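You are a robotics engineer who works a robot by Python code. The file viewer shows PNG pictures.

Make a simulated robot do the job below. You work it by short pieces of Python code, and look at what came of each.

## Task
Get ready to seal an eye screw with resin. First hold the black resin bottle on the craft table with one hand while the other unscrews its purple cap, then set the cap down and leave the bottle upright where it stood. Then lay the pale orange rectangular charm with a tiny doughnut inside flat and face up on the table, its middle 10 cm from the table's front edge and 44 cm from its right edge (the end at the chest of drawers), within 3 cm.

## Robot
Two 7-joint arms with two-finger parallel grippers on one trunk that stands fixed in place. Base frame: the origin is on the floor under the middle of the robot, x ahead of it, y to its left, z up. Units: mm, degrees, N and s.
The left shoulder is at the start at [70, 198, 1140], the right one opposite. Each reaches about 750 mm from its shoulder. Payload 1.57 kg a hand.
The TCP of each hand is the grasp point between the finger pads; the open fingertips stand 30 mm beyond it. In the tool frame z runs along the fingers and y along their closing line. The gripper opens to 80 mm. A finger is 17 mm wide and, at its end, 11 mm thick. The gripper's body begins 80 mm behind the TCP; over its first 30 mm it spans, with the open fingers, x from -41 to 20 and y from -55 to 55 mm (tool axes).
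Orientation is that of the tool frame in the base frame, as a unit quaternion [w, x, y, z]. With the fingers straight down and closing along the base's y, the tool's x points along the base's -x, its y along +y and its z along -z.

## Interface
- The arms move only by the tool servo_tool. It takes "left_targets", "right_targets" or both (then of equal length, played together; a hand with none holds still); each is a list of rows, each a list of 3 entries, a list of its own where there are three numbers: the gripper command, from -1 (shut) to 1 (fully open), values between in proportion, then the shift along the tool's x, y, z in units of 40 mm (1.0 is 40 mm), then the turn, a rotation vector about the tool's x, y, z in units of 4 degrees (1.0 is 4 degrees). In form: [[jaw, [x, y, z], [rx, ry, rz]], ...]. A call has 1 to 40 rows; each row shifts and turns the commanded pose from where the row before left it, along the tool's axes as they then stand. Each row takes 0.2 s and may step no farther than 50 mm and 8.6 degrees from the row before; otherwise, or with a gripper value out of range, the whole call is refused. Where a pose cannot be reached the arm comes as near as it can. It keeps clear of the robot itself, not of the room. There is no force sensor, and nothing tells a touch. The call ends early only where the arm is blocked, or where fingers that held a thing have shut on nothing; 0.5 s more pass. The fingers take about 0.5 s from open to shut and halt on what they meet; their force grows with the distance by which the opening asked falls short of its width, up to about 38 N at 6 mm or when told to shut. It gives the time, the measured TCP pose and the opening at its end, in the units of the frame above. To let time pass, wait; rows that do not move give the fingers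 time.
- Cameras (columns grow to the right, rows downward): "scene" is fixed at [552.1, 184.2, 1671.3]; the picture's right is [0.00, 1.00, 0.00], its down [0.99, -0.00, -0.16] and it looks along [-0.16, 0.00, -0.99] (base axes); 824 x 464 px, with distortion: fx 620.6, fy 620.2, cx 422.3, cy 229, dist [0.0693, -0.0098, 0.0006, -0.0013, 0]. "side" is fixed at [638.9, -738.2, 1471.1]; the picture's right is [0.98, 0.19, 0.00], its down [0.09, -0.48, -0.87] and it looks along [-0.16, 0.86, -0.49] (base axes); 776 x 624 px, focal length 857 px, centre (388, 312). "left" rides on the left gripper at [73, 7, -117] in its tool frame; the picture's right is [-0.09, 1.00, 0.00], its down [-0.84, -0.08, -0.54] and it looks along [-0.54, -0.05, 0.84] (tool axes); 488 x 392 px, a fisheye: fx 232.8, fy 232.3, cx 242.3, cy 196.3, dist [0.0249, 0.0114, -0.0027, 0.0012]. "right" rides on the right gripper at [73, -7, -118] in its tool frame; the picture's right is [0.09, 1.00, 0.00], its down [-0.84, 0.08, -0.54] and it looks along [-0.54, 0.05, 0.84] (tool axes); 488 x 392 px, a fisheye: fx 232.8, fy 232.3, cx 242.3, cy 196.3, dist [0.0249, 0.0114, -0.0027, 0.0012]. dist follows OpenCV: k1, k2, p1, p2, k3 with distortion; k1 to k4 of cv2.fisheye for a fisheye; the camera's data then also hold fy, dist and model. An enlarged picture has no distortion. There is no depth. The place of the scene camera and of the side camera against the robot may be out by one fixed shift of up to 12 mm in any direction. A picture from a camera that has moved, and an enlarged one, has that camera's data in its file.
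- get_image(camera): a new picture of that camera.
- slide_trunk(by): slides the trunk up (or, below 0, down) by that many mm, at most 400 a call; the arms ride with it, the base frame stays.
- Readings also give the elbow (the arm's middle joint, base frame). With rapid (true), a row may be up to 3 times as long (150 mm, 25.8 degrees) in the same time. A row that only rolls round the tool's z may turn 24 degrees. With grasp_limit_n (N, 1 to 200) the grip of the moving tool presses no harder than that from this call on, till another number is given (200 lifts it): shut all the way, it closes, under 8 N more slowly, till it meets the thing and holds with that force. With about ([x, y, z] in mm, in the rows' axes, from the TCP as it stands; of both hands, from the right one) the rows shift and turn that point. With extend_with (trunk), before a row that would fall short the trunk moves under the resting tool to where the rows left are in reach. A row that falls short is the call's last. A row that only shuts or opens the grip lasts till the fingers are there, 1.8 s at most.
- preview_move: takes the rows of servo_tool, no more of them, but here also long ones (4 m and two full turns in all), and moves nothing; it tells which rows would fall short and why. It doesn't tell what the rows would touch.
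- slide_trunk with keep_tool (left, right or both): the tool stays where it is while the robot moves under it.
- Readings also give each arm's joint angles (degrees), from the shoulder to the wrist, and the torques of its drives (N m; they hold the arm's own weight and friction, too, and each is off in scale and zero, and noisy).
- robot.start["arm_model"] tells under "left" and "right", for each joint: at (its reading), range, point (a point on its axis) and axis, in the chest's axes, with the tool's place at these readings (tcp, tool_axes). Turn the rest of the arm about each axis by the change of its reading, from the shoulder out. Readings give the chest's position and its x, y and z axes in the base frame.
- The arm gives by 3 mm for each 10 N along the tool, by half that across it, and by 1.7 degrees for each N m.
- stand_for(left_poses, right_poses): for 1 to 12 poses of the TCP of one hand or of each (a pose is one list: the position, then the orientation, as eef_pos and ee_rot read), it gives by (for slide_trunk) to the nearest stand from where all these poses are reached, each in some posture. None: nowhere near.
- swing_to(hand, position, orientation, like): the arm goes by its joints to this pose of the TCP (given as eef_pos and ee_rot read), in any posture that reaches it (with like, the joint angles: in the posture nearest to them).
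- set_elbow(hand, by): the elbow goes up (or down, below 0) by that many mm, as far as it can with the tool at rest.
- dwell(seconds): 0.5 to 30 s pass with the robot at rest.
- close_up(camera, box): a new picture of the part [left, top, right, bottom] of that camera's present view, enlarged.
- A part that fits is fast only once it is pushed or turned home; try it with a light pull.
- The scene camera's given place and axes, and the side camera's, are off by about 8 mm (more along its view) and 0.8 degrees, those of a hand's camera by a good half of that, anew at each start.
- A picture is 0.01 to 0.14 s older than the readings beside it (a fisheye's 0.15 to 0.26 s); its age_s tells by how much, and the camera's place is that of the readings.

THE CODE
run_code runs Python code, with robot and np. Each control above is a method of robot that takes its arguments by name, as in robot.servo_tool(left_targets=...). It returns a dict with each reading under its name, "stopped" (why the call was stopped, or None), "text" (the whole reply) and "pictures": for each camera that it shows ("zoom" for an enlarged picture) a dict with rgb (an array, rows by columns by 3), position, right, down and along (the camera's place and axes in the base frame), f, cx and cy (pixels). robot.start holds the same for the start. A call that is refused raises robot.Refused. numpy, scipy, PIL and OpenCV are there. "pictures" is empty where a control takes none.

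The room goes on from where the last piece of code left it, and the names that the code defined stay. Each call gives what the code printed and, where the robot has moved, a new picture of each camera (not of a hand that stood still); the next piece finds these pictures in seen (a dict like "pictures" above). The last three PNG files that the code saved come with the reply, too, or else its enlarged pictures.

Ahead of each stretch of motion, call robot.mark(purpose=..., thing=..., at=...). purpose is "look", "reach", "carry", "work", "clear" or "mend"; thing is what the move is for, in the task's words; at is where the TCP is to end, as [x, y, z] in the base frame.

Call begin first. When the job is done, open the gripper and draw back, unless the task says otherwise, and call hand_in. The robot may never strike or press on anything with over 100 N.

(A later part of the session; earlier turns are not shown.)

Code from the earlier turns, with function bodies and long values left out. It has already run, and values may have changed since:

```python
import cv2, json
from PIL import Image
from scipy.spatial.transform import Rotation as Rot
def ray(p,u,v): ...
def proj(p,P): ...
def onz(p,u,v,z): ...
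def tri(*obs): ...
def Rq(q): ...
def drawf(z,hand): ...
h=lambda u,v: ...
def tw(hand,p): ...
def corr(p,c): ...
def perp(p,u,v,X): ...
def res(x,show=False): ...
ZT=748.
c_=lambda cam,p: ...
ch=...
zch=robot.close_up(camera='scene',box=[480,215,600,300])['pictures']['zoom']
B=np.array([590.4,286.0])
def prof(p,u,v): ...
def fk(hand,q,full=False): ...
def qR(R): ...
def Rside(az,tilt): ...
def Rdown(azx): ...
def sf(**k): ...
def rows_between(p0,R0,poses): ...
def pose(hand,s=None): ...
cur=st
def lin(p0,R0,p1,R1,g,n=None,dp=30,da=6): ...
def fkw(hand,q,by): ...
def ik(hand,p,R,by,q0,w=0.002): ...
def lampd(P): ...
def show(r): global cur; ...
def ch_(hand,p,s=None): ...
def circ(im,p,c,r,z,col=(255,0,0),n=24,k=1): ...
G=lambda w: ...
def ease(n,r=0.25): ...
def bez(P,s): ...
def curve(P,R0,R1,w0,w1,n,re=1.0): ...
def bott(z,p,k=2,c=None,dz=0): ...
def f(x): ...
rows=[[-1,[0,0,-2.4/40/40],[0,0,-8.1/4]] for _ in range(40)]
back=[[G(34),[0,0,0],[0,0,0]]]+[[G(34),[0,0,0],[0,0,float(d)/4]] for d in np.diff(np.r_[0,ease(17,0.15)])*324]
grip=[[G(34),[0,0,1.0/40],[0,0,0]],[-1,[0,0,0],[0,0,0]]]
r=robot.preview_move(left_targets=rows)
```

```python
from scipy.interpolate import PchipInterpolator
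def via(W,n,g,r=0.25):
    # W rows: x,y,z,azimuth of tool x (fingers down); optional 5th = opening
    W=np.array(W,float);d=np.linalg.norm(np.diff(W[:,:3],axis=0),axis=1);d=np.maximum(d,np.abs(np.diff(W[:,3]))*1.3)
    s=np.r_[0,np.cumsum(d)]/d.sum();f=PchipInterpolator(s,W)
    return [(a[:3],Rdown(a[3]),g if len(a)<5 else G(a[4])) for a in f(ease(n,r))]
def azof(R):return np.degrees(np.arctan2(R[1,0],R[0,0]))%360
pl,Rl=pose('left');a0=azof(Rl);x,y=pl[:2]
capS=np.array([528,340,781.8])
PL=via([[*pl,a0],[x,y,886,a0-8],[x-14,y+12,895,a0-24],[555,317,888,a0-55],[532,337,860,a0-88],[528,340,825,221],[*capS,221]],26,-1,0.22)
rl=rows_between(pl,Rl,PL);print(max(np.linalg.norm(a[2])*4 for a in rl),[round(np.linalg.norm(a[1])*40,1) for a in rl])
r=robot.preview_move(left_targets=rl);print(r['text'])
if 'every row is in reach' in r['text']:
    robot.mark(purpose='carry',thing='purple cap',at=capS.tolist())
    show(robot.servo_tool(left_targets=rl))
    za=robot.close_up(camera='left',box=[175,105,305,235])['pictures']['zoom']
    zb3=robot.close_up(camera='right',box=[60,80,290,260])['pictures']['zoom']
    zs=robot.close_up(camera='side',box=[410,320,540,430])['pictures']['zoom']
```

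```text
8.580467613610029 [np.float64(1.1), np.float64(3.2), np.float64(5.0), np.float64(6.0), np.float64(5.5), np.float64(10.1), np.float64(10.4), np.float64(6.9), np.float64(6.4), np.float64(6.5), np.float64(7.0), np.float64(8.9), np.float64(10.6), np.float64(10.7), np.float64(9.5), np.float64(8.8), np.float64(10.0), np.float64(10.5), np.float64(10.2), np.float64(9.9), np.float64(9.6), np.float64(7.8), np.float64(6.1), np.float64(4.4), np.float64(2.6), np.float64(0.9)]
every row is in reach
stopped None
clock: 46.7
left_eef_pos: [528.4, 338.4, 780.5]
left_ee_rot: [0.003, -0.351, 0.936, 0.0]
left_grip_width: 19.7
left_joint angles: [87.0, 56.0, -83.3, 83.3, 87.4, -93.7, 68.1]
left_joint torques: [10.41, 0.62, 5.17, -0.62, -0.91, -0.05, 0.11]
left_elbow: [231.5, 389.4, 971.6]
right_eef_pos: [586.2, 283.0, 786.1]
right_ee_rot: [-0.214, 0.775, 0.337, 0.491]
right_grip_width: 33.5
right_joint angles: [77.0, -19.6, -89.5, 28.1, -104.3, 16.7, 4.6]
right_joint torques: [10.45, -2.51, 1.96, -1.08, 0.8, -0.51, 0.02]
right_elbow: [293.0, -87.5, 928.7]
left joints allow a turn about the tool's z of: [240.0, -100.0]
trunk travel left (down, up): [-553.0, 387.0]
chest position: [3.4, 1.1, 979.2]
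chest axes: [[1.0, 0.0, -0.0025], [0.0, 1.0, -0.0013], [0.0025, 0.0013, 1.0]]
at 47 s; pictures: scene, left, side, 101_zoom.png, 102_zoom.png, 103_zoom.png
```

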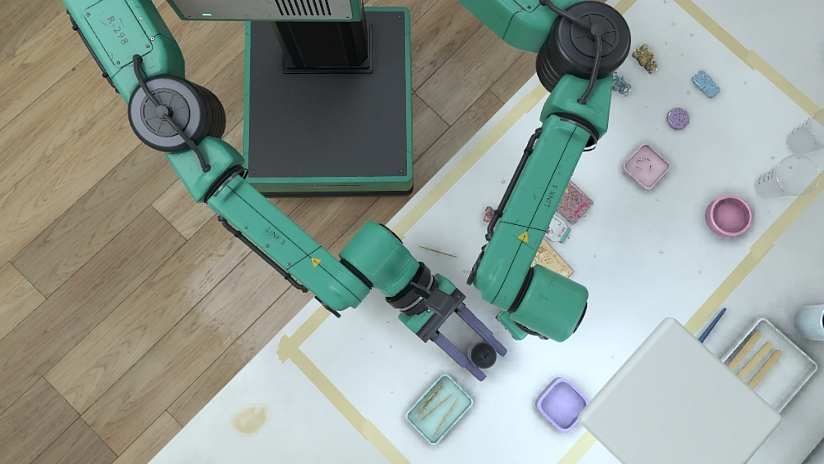

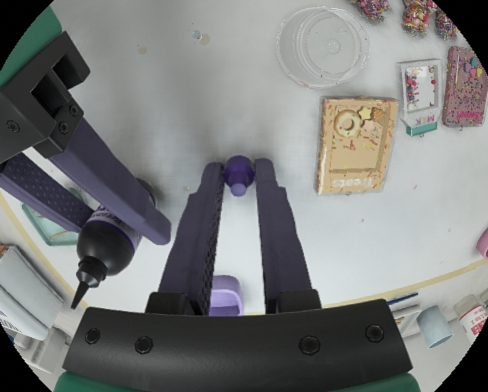

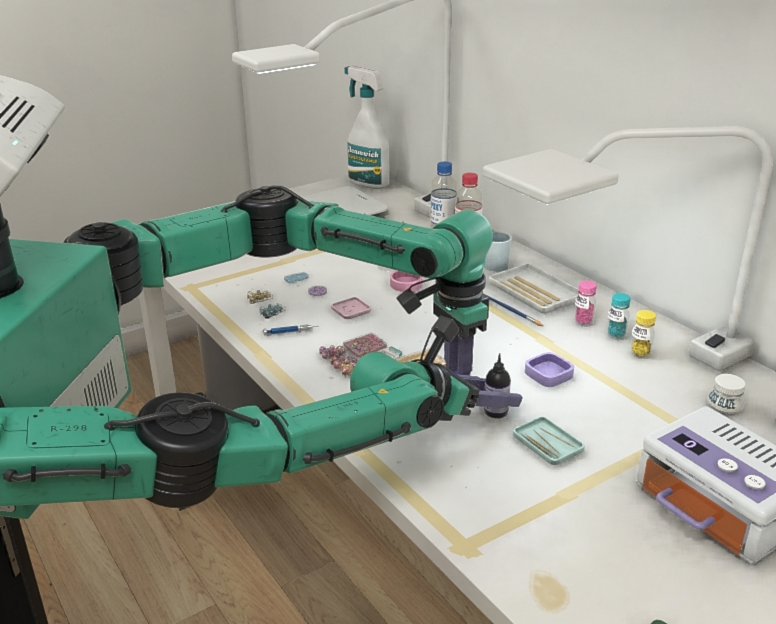

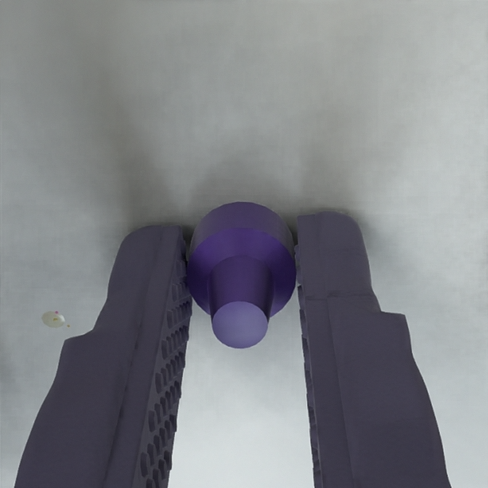

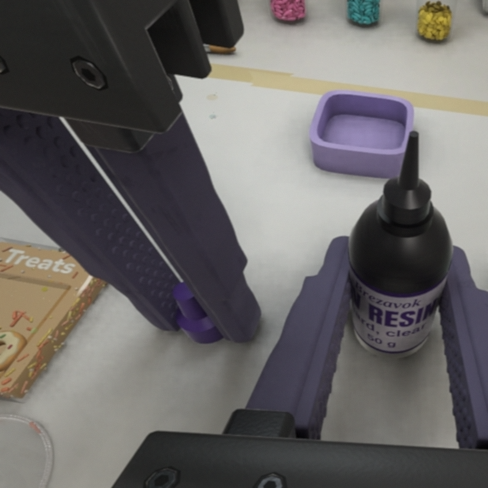

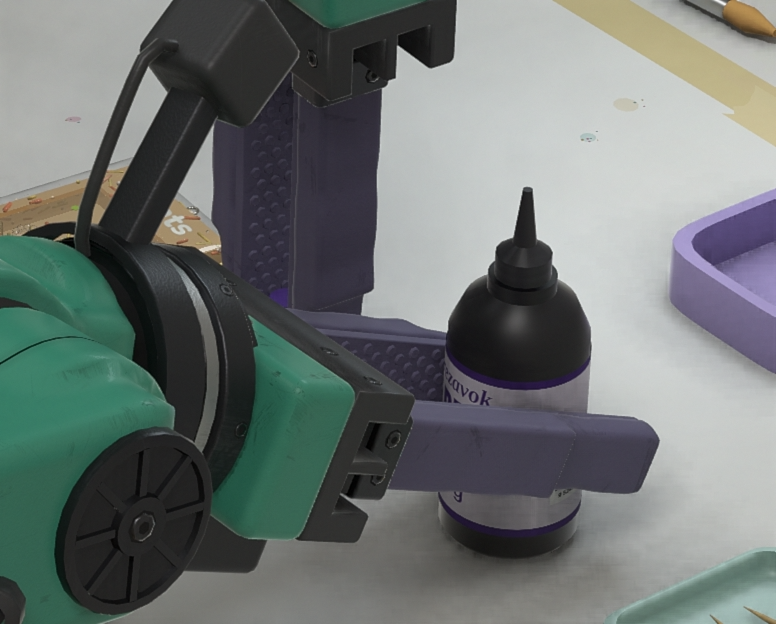

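```python
za=robot.close_up(camera='left',box=[290,50,450,210])['pictures']['zoom'];pL=ch_('left',za)
im=cv2.resize(za['rgb'],None,fx=2,fy=2,interpolation=cv2.INTER_CUBIC)
for X,_ in ch:
    for z in(758.3,748):
        u,v=proj(pL,[X[0],X[1],z])[0]*2;cv2.circle(im,(int(u),int(v)),2,(255,0,0),-1)
Image.fromarray(im).save('a.png')
pc=c_('scene',zch)
C4=np.array([onz(pc,u,v,758.3) for u,v in[(598,305),(455,433),(295,252),(433,123)]]);cc=C4.mean(0)
L=(C4[0]+C4[1]-C4[2]-C4[3])/2;Wd=(C4[0]+C4[3]-C4[1]-C4[2])/2
print(C4.round(1),cc.round(1),np.linalg.norm(L),np.linalg.norm(Wd),np.degrees(np.arctan2(L[1],L[0])))
ul,uw=L/np.linalg.norm(L),Wd/np.linalg.norm(Wd)
for n,u,v in[('milk',528,152),('milk',475,146),('milk',579,77),('cup',300,215)]:
    X=onz(pc,u,v,754)-cc;print(n,round(X@ul,1),round(X@uw,1))
```

```text
[[475.1 428.  758.3]
 [508.9 387.5 758.3]
 [459.3 346.3 758.3]
 [424.6 385.5 758.3]] [467.  386.8 758.3] 65.22441474979034 52.600641501650614 39.92840627852858
milk -10.2 41.7
milk -20.9 32.0
milk -16.2 66.6
cup -38.3 -17.0
at 47 s; pictures: a.png
```

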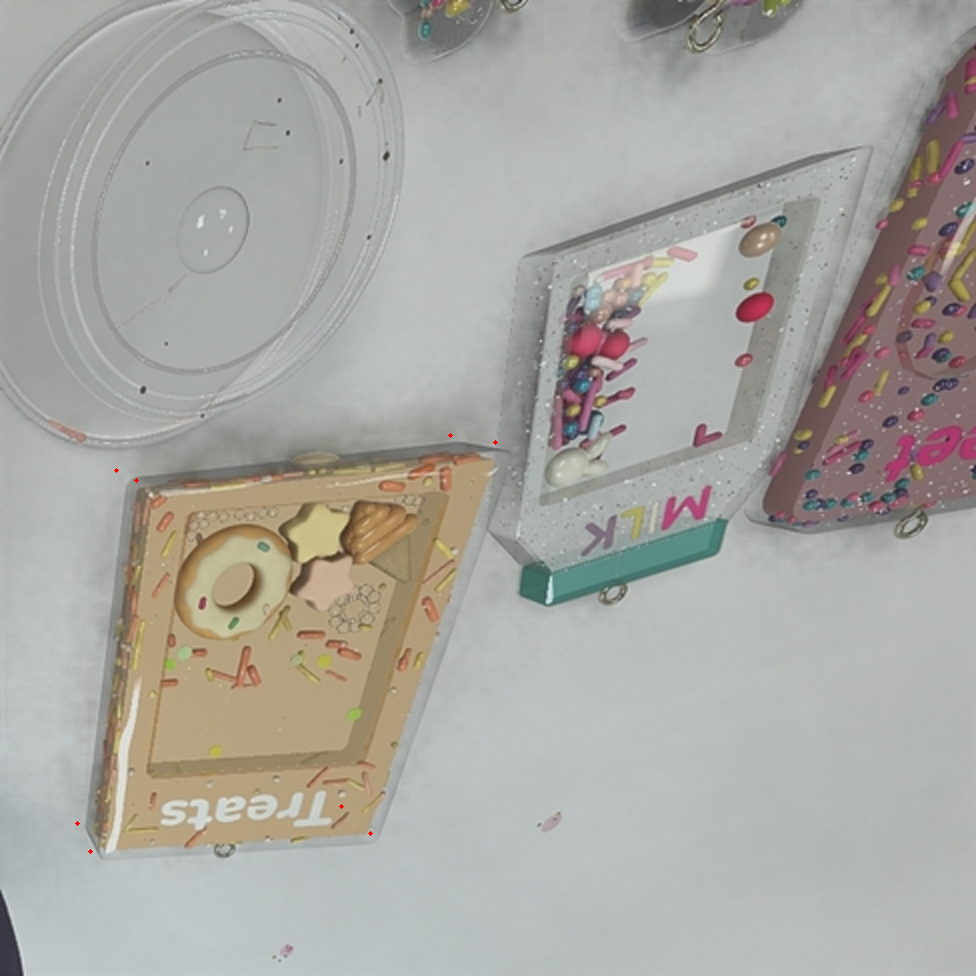

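```python
pl,Rl=pose('left');p0,R0=pose('right');a0=azof(Rl)
gc=np.array([*(cc[:2]+6.5*ul[:2]),781.0])
PL=[(pl,Rl,G(32))]*3+via([[*pl,a0,32],[pl[0],pl[1],808,a0,32],[pl[0]-12,pl[1]+11,823,220.5,42],[gc[0]+14,gc[1]-13,821,220,68],[gc[0],gc[1],802,220,68],[*gc,220,68]],25,0,0.2)
z=R0[:,2].copy();z[2]=0;z/=np.linalg.norm(z)
rest=np.array([510,-60,850.]);Rrest=Rside(20,25)
Wp=np.array([p0,p0-30*z+[0,0,6],p0-62*z+[0,0,15],[520,150,828],rest]);d=np.r_[0,np.cumsum(np.linalg.norm(np.diff(Wp,axis=0),axis=1))]
fP=PchipInterpolator(d/d[-1],Wp);fR=PchipInterpolator(d/d[-1],[0,0,0,0.2,1]);rv=Rot.from_matrix(R0.T@Rrest).as_rotvec()
PR=[(p0,R0,-1)]*6+[(p0,R0,G(50))]*3+[(fP(s),R0@Rot.from_rotvec(rv*fR(s)).as_matrix(),G(50)) for s in ease(19,0.35)]
rl,rr=rows_between(pl,Rl,PL),rows_between(p0,R0,PR)
r=robot.preview_move(left_targets=rl,right_targets=rr);print(len(rl),len(rr),r['text'])
if 'every row is in reach' in r['text']:
    robot.mark(purpose='clear',thing='purple cap',at=PL[8][0].tolist())
    show(robot.servo_tool(left_targets=[[G(32),[0,0,0],[0,0,0]]]))
    robot.mark(purpose='clear',thing='black resin bottle',at=rest.tolist())
    show(robot.servo_tool(right_targets=[[G(48),[0,0,0],[0,0,0]]]))
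    zb3=robot.close_up(camera='right',box=[60,80,290,260])['pictures']['zoom']
```

```text
28 28 every row is in reach
stopped None
clock: 47.5
left_eef_pos: [528.3, 338.6, 780.4]
left_ee_rot: [0.003, -0.349, 0.937, 0.001]
left_grip_width: 31.6
left_joint angles: [86.9, 56.1, -83.3, 83.4, 87.4, -93.6, 67.9]
left_joint torques: [11.75, 1.16, 5.99, -0.54, -0.83, -0.14, 0.11]
left_elbow: [231.5, 389.4, 971.6]
right_eef_pos: [586.3, 283.1, 786.1]
right_ee_rot: [-0.213, 0.775, 0.337, 0.49]
right_grip_width: 33.5
right_joint angles: [77.1, -19.6, -89.5, 28.2, -104.3, 16.8, 4.7]
right_joint torques: [10.61, -2.11, 1.97, -0.95, 0.76, -0.6, 0.07]
right_elbow: [293.0, -87.5, 928.7]
left joints allow a turn about the tool's z of: [240.0, -100.0]
trunk travel left (down, up): [-553.0, 387.0]
chest position: [3.7, 1.3, 979.1]
chest axes: [[1.0, 0.0, -0.0028], [0.0, 1.0, -0.0015], [0.0028, 0.0015, 1.0]]
stopped None
clock: 49.2
left_eef_pos: [528.5, 338.7, 780.5]
left_ee_rot: [0.004, -0.349, 0.937, 0.0]
left_grip_width: 31.6
left_joint angles: [86.9, 56.1, -83.3, 83.5, 87.4, -93.7, 67.9]
left_joint torques: [11.59, 0.74, 5.88, -0.59, -0.83, -0.12, 0.11]
left_elbow: [231.5, 389.4, 971.6]
right_eef_pos: [585.0, 282.5, 787.4]
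right_ee_rot: [-0.213, 0.775, 0.337, 0.49]
right_grip_width: 47.8
right_joint angles: [77.5, -19.2, -90.0, 29.1, -105.1, 17.0, 6.3]
right_joint torques: [11.6, -1.76, 2.26, -0.5, 0.81, -0.69, 0.1]
right_elbow: [291.2, -89.7, 929.8]
right joints allow a turn about the tool's z of: [170.0, -180.0]
trunk travel left (down, up): [-553.0, 387.0]
chest position: [3.2, 1.3, 979.6]
chest axes: [[1.0, 0.0, -0.0032], [0.0, 1.0, -0.0017], [0.0032, 0.0017, 1.0]]
at 49 s; pictures: scene, right, left, side, 109_zoom.png
```

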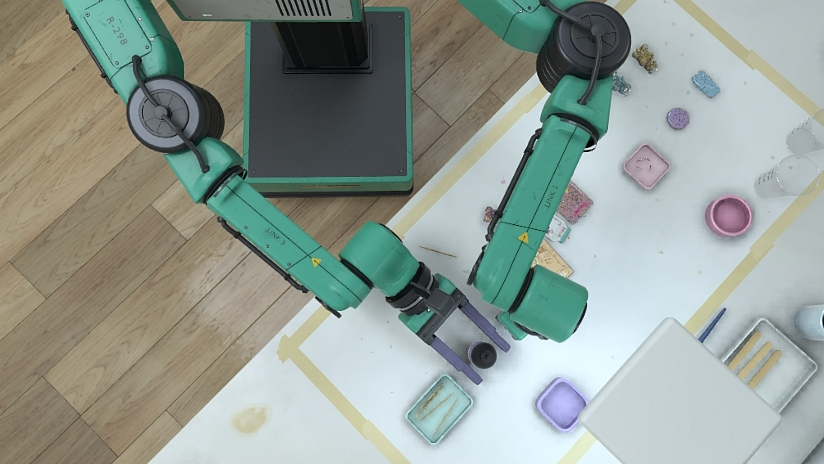

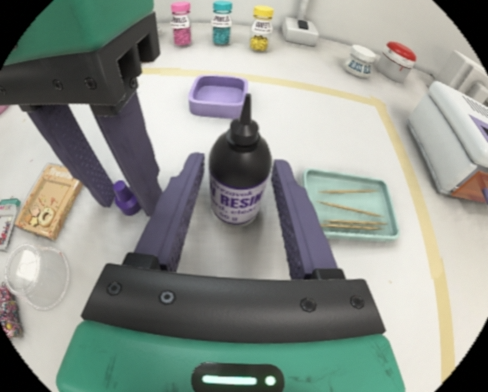

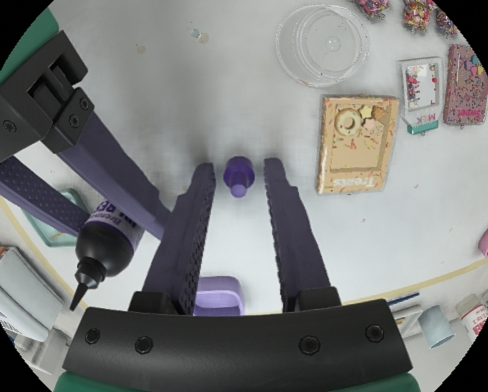

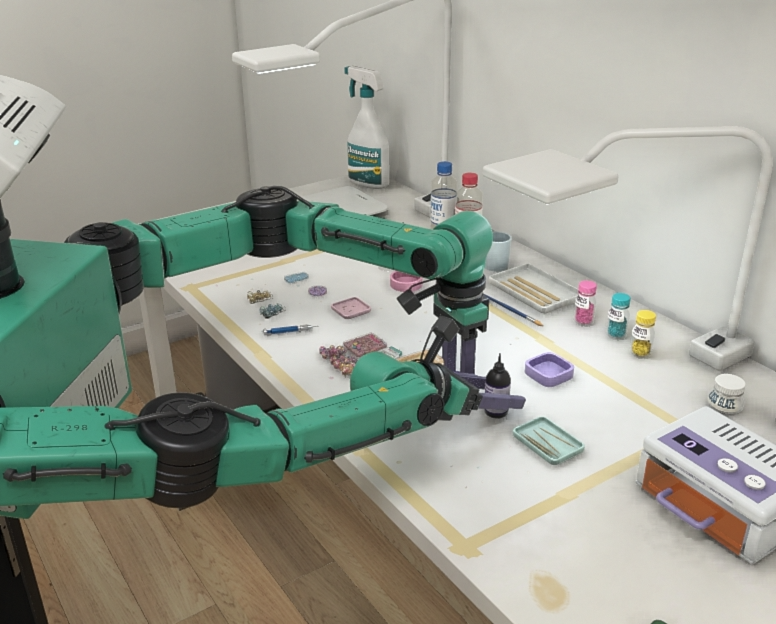

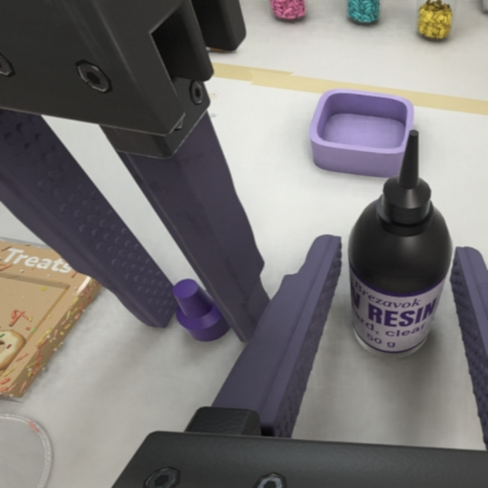

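```python
rl2=rl[3:]
PR=[(fP(s),R0@Rot.from_rotvec(rv*fR(s)).as_matrix(),G(48) if s<0.3 else 1) for s in ease(25,0.4)]
rr2=rows_between(p0,R0,PR)
r=robot.preview_move(left_targets=rl2,right_targets=rr2);print(r['text'])
if 'every row is in reach' in r['text']:
    robot.mark(purpose='reach',thing='pale orange rectangular charm',at=gc.tolist())
    show(robot.servo_tool(left_targets=rl2,right_targets=rr2));print(gc)
    za=robot.close_up(camera='left',box=[155,80,325,250])['pictures']['zoom']
    Image.fromarray(cv2.resize(za['rgb'],None,fx=2,fy=2,interpolation=cv2.INTER_CUBIC)).save('a.png')
    zs=robot.close_up(camera='side',box=[360,315,520,425])['pictures']['zoom'];Image.fromarray(zs['rgb']).save('b.png')
```

```text
every row is in reach
stopped None
clock: 55.3
left_eef_pos: [473.2, 391.8, 782.1]
left_ee_rot: [-0.004, -0.341, 0.94, -0.002]
left_grip_width: 67.6
left_joint angles: [84.8, 71.1, -81.2, 94.4, 88.9, -94.1, 63.1]
left_joint torques: [9.42, 1.23, 6.27, -0.7, -0.82, -0.15, 0.1]
left_elbow: [177.7, 428.0, 976.9]
right_eef_pos: [510.1, -64.0, 849.8]
right_ee_rot: [-0.096, 0.831, 0.146, 0.528]
right_grip_width: 79.9
right_joint angles: [91.3, 58.2, -89.9, 126.3, -146.4, 52.8, 68.9]
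right_joint torques: [8.38, -0.76, 4.65, -2.16, 0.03, -0.27, 0.04]
right_elbow: [224.9, -395.9, 987.4]
left joints allow a turn about the tool's z of: [230.0, -100.0]
right joints allow a turn about the tool's z of: [180.0, -300.0]
trunk travel left (down, up): [-553.0, 387.0]
chest position: [3.1, 0.4, 980.2]
chest axes: [[1.0, 0.0, -0.0025], [0.0, 1.0, -0.0007], [0.0025, 0.0007, 1.0]]
[471.96818367 390.99090989 781.        ]
at 55 s; pictures: scene, right, left, side, a.png, b.png
```

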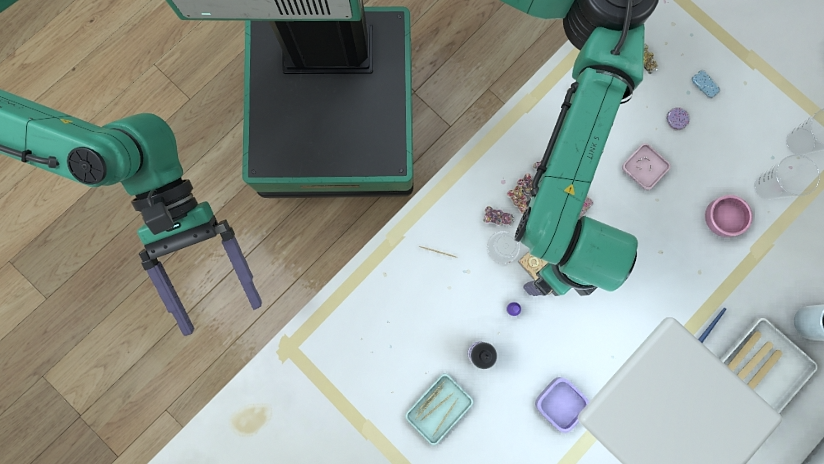

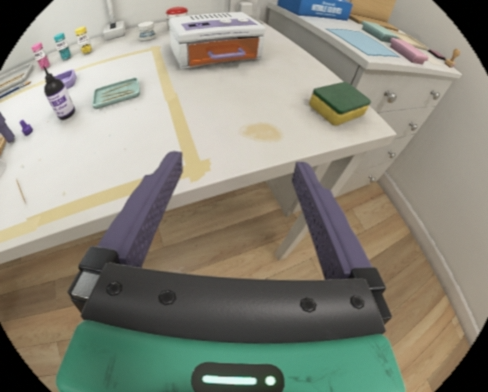

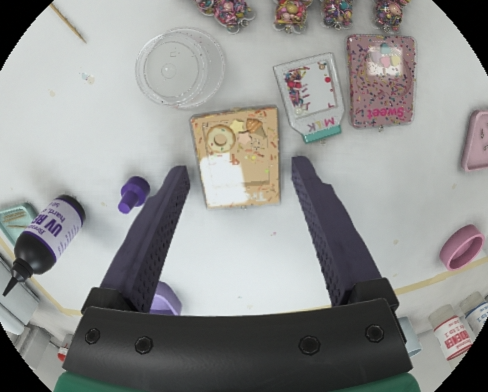

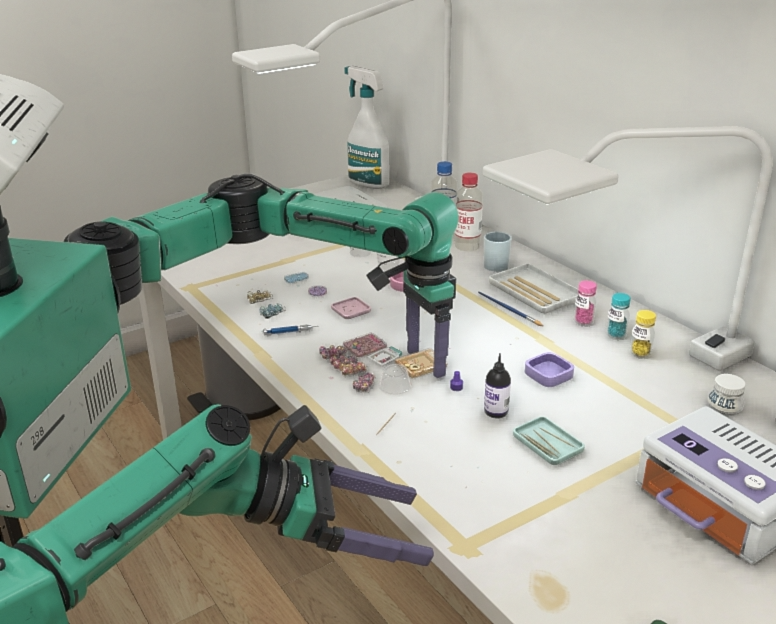

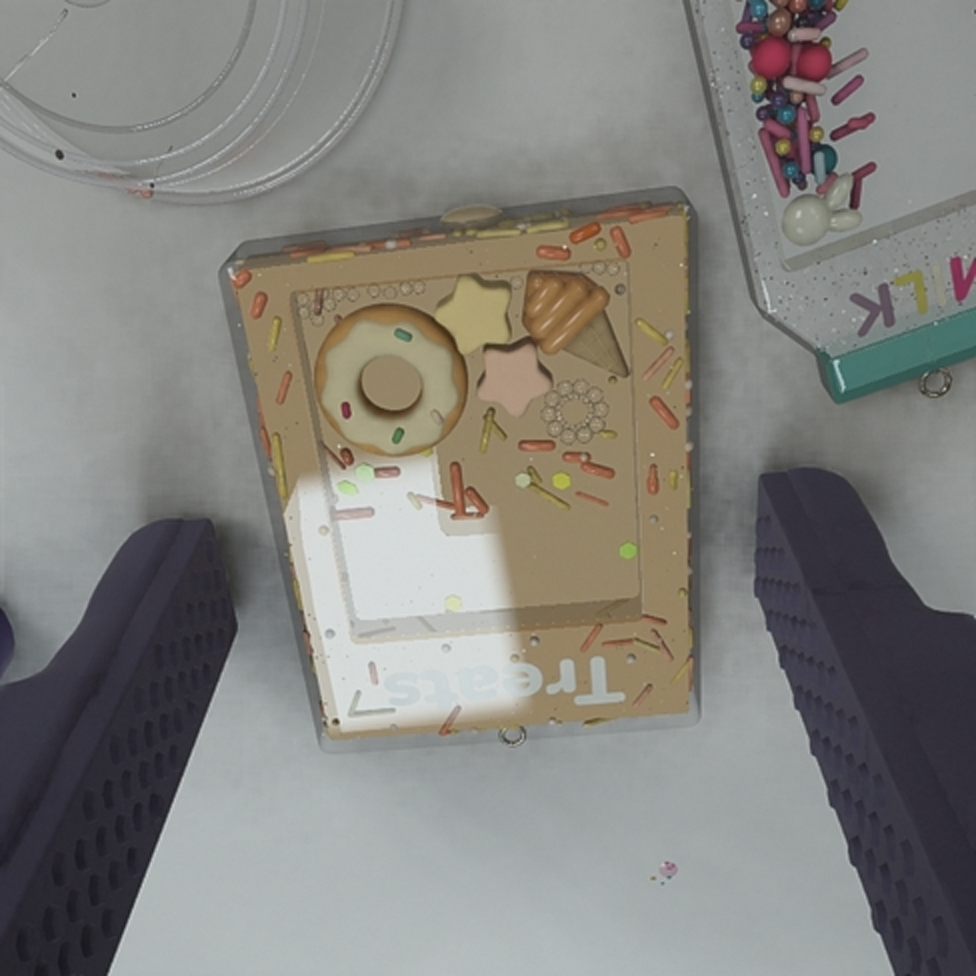

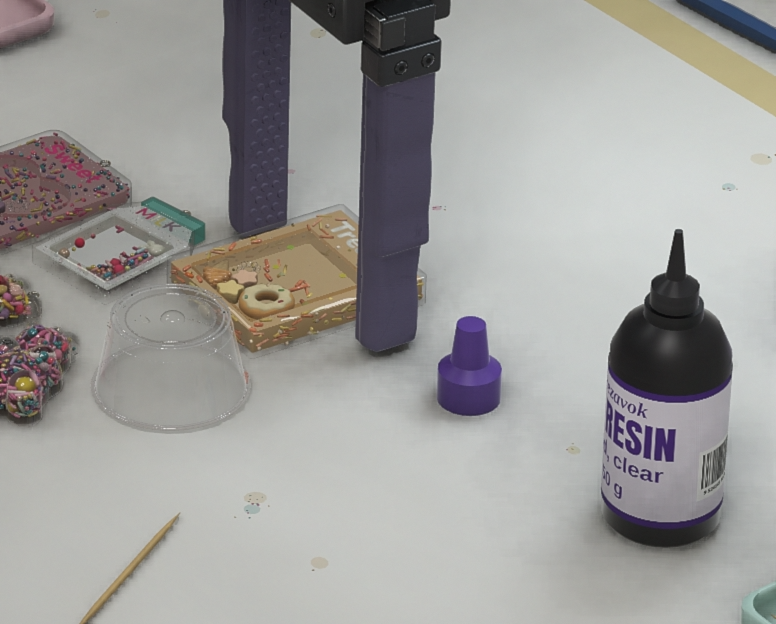

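```python
pl,Rl=pose('left')
for P in[(8.5,33.8,30),(8.5,-33.8,30)]:print(P,(pl+Rl@P).round(1),proj(c_('side',zs),pl+Rl@P))
zr=robot.close_up(camera='right',box=[270,30,430,190])['pictures']['zoom']
pr_=ch_('right',zr);im=cv2.resize(zr['rgb'],None,fx=2,fy=2,interpolation=cv2.INTER_CUBIC)
K0=np.array([803.5,-252.5]);ef=np.array([-1,1])/2**.5;eb=np.array([1,1])/2**.5
for t in range(0,500,50):
    for e in(ef,eb):
        u,v=proj(pr_,[*(K0+t*e),ZT])[0]*2;cv2.circle(im,(int(u),int(v)),2,(255,0,0),-1)
Image.fromarray(im).save('a.png');TG=K0+440*ef+100*eb;print(TG)
```

```text
(8.5, 33.8, 30) [444.8 412.1 752.1] [[243.20606993 235.7690279 ]]
(8.5, -33.8, 30) [488.2 360.2 752.2] [[351.88978612 334.14104999]]
[563.0836944  129.33766184]
at 55 s; pictures: a.png
```

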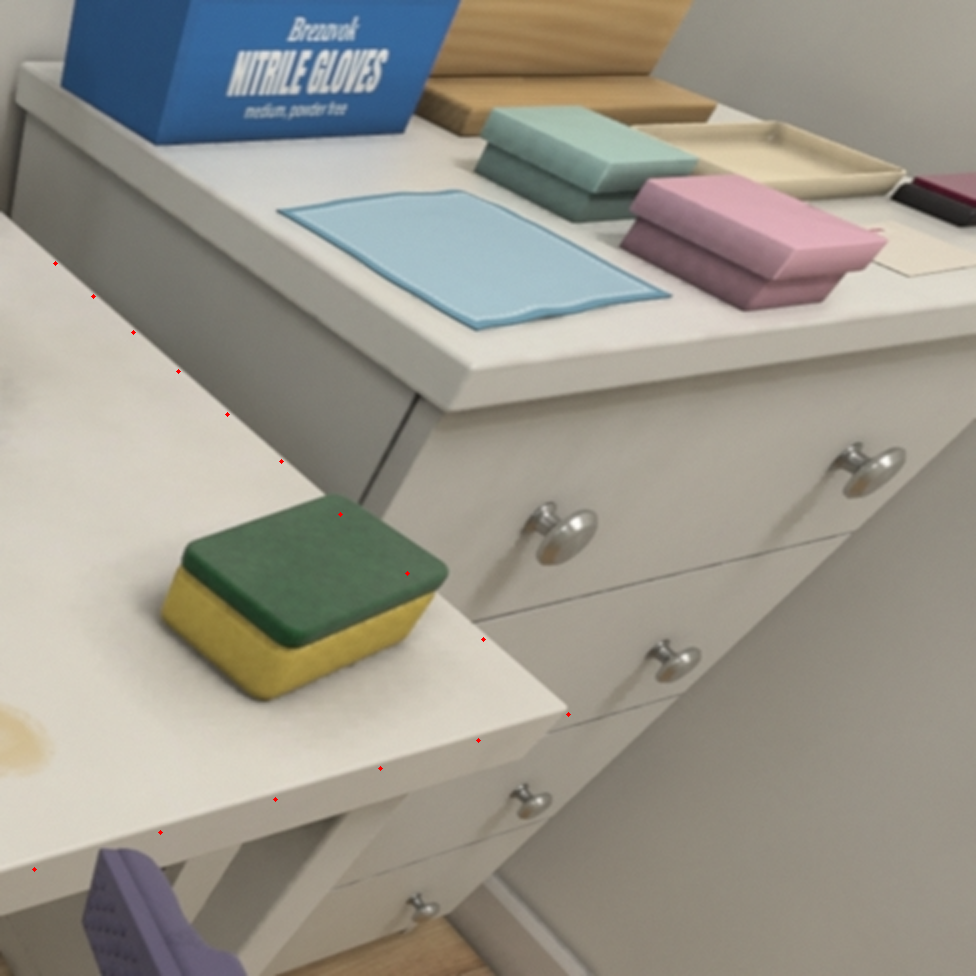

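```python
robot.mark(purpose='reach',thing='pale orange rectangular charm',at=(pl-[0,0,2]).tolist())
show(robot.servo_tool(left_targets=[[G(68),[0,0,2/40],[0,0,0]],[-1,[0,0,0],[0,0,0]]],grasp_limit_n=15))
assert 46<cur['left_grip_width']<54
pl,Rl=pose('left');a0=azof(Rl);zg_=pl[2]
off=Rl.T@(np.array([*cc[:2],pl[2]])-pl);goal=np.array([*TG,zg_])-Rdown(225)@off;goal[2]=zg_;print(off,goal)
PL=via([[*pl,a0],[pl[0]+1,pl[1],zg_+28,a0],[pl[0]+3,pl[1]-22,zg_+50,a0],[495,270,zg_+55,222],[goal[0]-14,goal[1]+18,zg_+38,225],[goal[0],goal[1],zg_+18,225],[*goal,225]],28,-1,0.42)
rl=rows_between(pl,Rl,PL)
r=robot.preview_move(left_targets=rl);print(r['text'],[round(float(np.linalg.norm(a[1]))*40,1) for a in rl])
```

```text
stopped None
clock: 57.0
left_eef_pos: [473.5, 392.5, 782.3]
left_ee_rot: [-0.003, -0.339, 0.941, 0.001]
left_grip_width: 50.9
left_joint angles: [84.5, 71.1, -81.3, 94.7, 88.5, -93.8, 62.9]
left_joint torques: [9.3, 1.16, 6.11, -0.55, -0.89, -0.17, 0.14]
left_elbow: [176.1, 424.0, 974.0]
right_eef_pos: [509.7, -63.6, 849.6]
right_ee_rot: [-0.096, 0.831, 0.146, 0.528]
right_grip_width: 79.9
right_joint angles: [91.3, 58.1, -89.9, 126.4, -146.5, 52.8, 69.0]
right_joint torques: [7.94, -0.42, 4.63, -2.15, -0.03, -0.24, 0.05]
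right_elbow: [224.7, -395.7, 980.6]
left joints allow a turn about the tool's z of: [230.0, -110.0]
trunk travel left (down, up): [-553.0, 387.0]
chest position: [3.1, 0.5, 980.2]
chest axes: [[1.0, 0.0, -0.0025], [0.0, 1.0, -0.0007], [0.0025, 0.0007, 1.0]]
[ 8.64209527 -0.22013279  0.0420554 ] [569.03892118 135.6042034  782.3       ]
every row is in reach [1.0, 3.0, 4.9, 6.5, 7.7, 8.6, 12.8, 14.5, 13.1, 16.3, 19.4, 21.9, 22.0, 20.8, 21.4, 22.1, 21.8, 19.5, 16.9, 14.2, 12.2, 13.4, 10.2, 6.8, 6.1, 4.8, 3.0, 1.0]
at 57 s; pictures: scene, left, side
```

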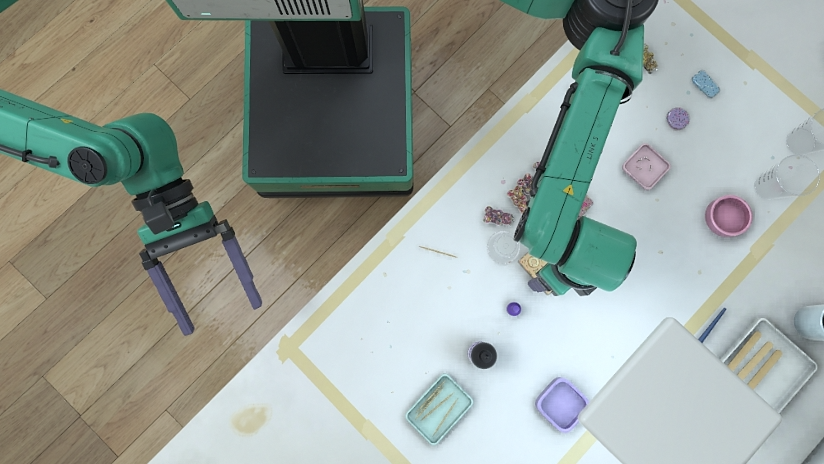

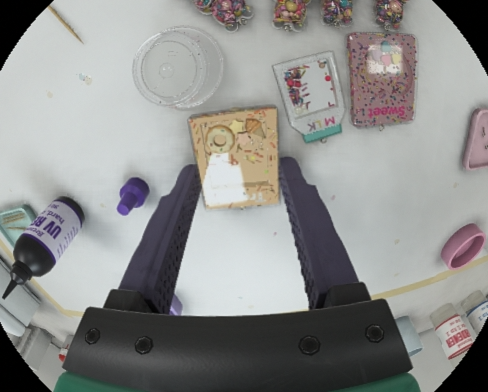

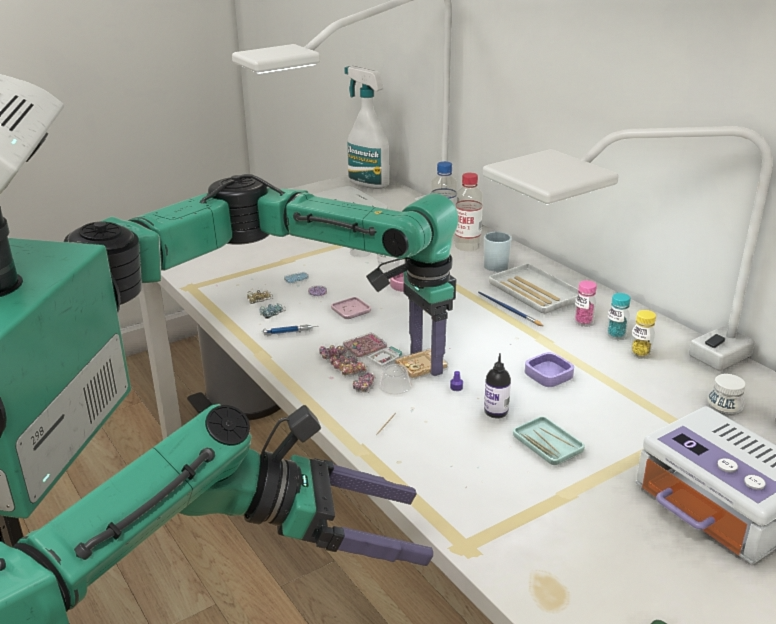

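```python
robot.mark(purpose='carry',thing='pale orange rectangular charm',at=goal.tolist())
show(robot.servo_tool(left_targets=rl))
za=robot.close_up(camera='left',box=[155,80,325,250])['pictures']['zoom']
zs=robot.close_up(camera='side',box=[420,410,560,520])['pictures']['zoom']
zr=robot.close_up(camera='right',box=[50,90,170,200])['pictures']['zoom']
```

```text
stopped None
clock: 62.8
left_eef_pos: [568.6, 135.5, 781.6]
left_ee_rot: [0.002, -0.381, 0.925, -0.003]
left_grip_width: 50.9
left_joint angles: [89.1, 26.0, -86.2, 72.6, 88.0, -92.6, 91.2]
left_joint torques: [12.79, 0.03, 5.52, -0.68, -0.7, -0.03, 0.11]
left_elbow: [305.6, 280.3, 978.0]
right_eef_pos: [509.6, -64.2, 849.4]
right_ee_rot: [-0.097, 0.831, 0.146, 0.529]
right_grip_width: 79.9
right_joint angles: [91.4, 58.2, -89.9, 126.5, -146.3, 52.9, 69.0]
right_joint torques: [8.34, -0.76, 4.63, -2.11, -0.04, -0.26, 0.06]
right_elbow: [224.7, -395.7, 980.6]
left joints allow a turn about the tool's z of: [260.0, -80.0]
trunk travel left (down, up): [-553.0, 387.0]
chest position: [3.2, -1.0, 980.4]
chest axes: [[1.0, 0.0, -0.0029], [0.0, 1.0, 0.0001], [0.0029, -0.0001, 1.0]]
at 63 s; pictures: scene, left, side, 121_zoom.png, 122_zoom.png, 123_zoom.png
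```

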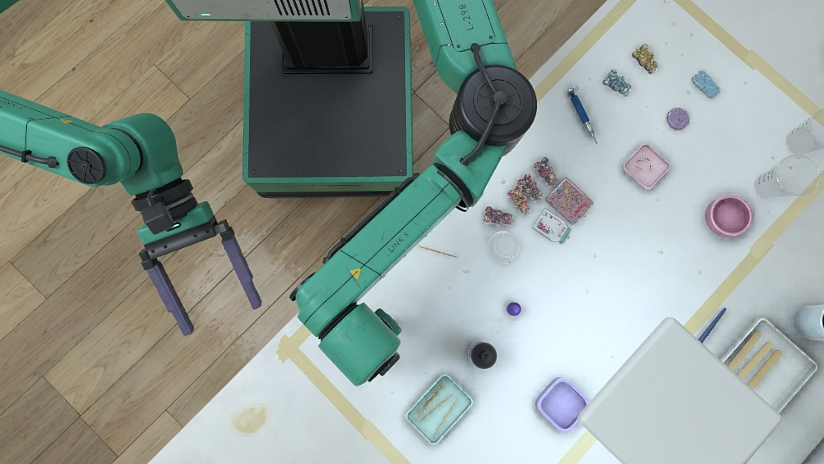

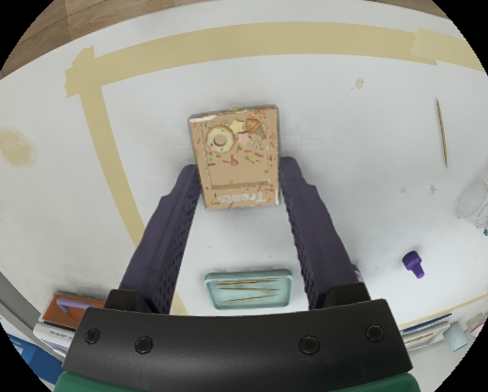

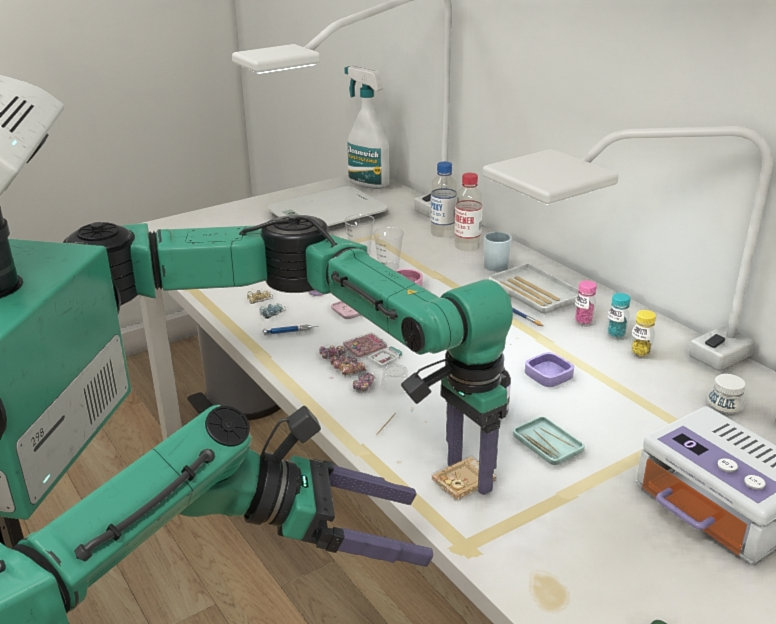

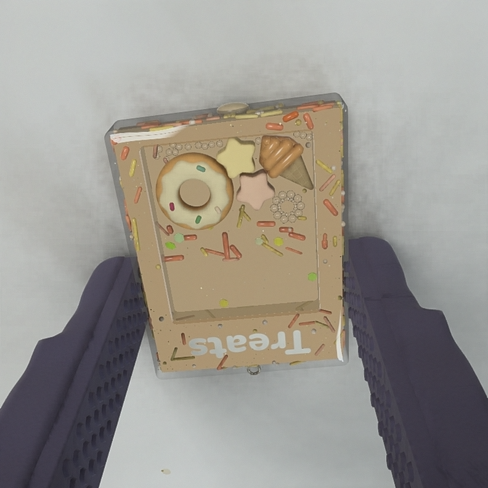

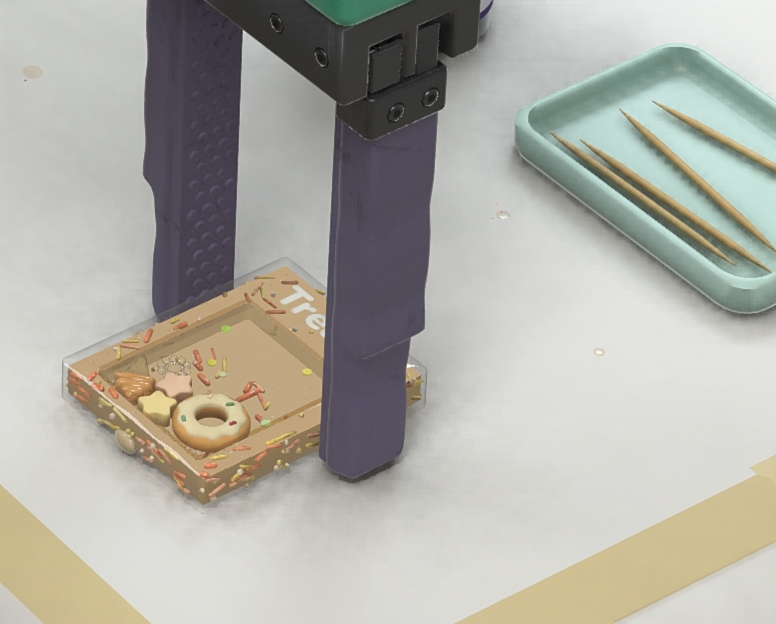

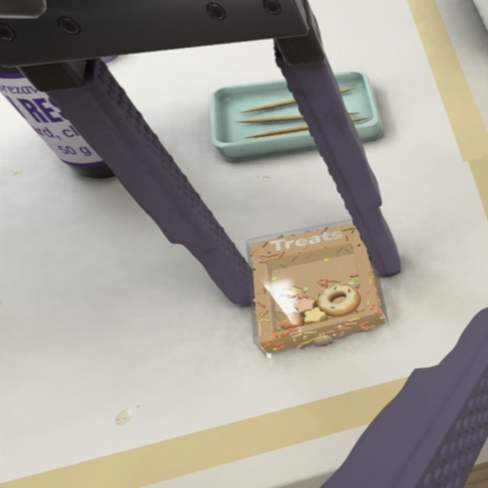

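```python
ps=c_('side',zs);m=(onz(ps,62,358,758.3)+onz(ps,427,366,758.3))/2;print(m,(m[:2]-K0)@eb,(m[:2]-K0)@ef)
assert np.linalg.norm(m[:2]-TG)<12
pl,Rl=pose('left');end=np.array([480,200,890.])
PL=[(pl,Rl,G(72))]+curve([pl,pl+[0,0,70],pl+[-15,10,100],end],Rl,Rl,72,80,12)
rl=rows_between(pl,Rl,PL);r=robot.preview_move(left_targets=rl);print(r['text'])
if 'every row is in reach' in r['text']:
    robot.mark(purpose='clear',thing='pale orange rectangular charm',at=end.tolist())
    show(robot.servo_tool(left_targets=rl))
    zc=robot.close_up(camera='scene',box=[300,280,540,420])['pictures']['zoom']
    zs=robot.close_up(camera='side',box=[300,310,600,540])['pictures']['zoom']
```

```text
[562.05724816 128.99512903 758.3       ] 99.03198562694925 440.4835998227916
every row is in reach
stopped None
clock: 66.0
left_eef_pos: [478.1, 200.3, 891.9]
left_ee_rot: [0.002, -0.385, 0.923, -0.003]
left_grip_width: 79.8
left_joint angles: [98.6, 49.8, -77.4, 102.5, 99.7, -106.9, 100.0]
left_joint torques: [11.35, -0.15, 6.07, -1.76, -0.72, -0.2, 0.07]
left_elbow: [249.8, 372.3, 1011.0]
right_eef_pos: [509.7, -64.0, 849.7]
right_ee_rot: [-0.096, 0.831, 0.145, 0.529]
right_grip_width: 79.9
right_joint angles: [91.5, 58.2, -89.8, 126.4, -146.1, 52.9, 68.8]
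right_joint torques: [7.71, -0.97, 4.75, -2.08, -0.06, -0.21, 0.08]
right_elbow: [227.5, -395.2, 985.6]
left joints allow a turn about the tool's z of: [270.0, -70.0]
trunk travel left (down, up): [-553.0, 387.0]
chest position: [2.5, 0.1, 978.2]
chest axes: [[1.0, 0.0, -0.0025], [0.0, 1.0, -0.0002], [0.0025, 0.0002, 1.0]]
at 66 s; pictures: scene, left, side, 127_zoom.png, 128_zoom.png
```

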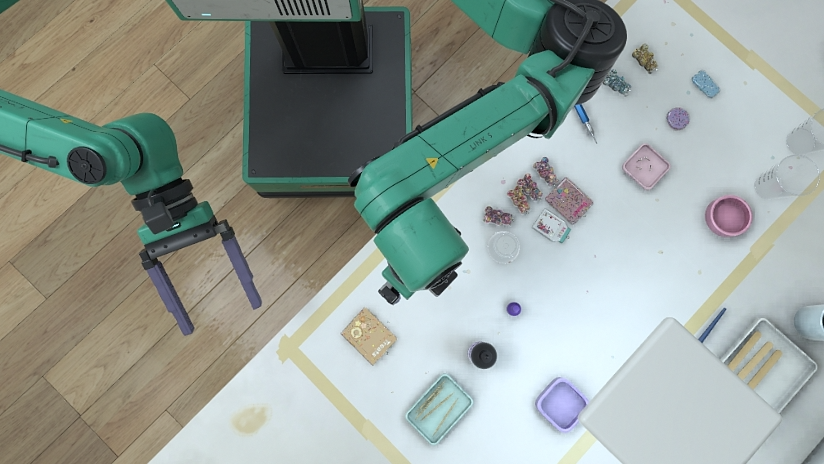

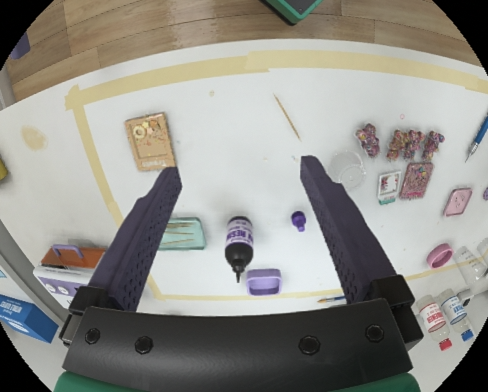

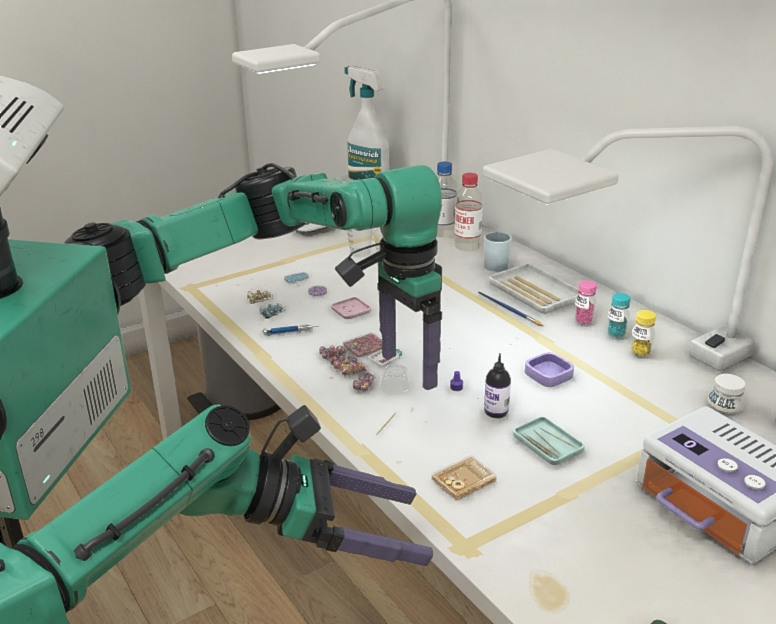

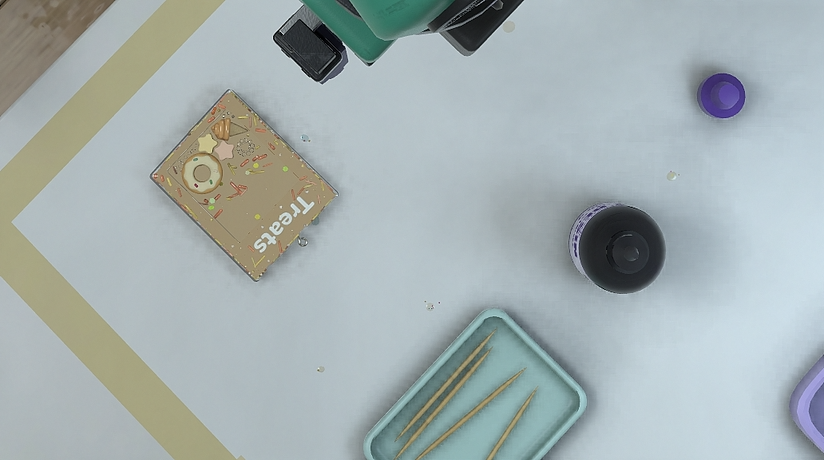

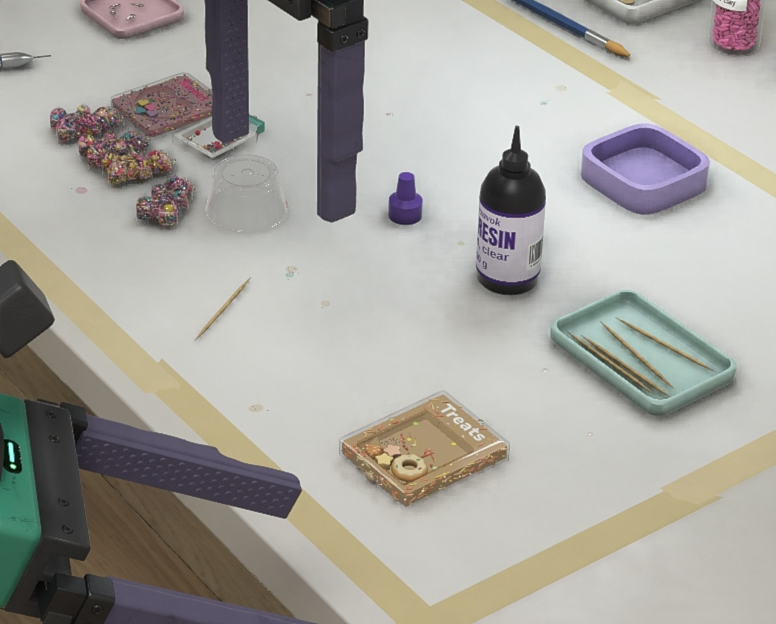

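```python
pc=c_('scene',zc);m=np.mean([onz(pc,u,v,758.3) for u,v in[(230,88),(340,195),(256,282),(150,176)]],0)
print('charm from front/right edge',round((m[:2]-K0)@eb,1),round((m[:2]-K0)@ef,1))
print('bottle shift',(onz(pc,622,249,804)[:2]-B).round(1))
```

```text
charm from front/right edge 98.7 439.3
bottle shift [0.2 0.1]
at 66 s; pictures: none, as the robot has not moved
```

Request:
hand_in()

```text
Handed in.
```

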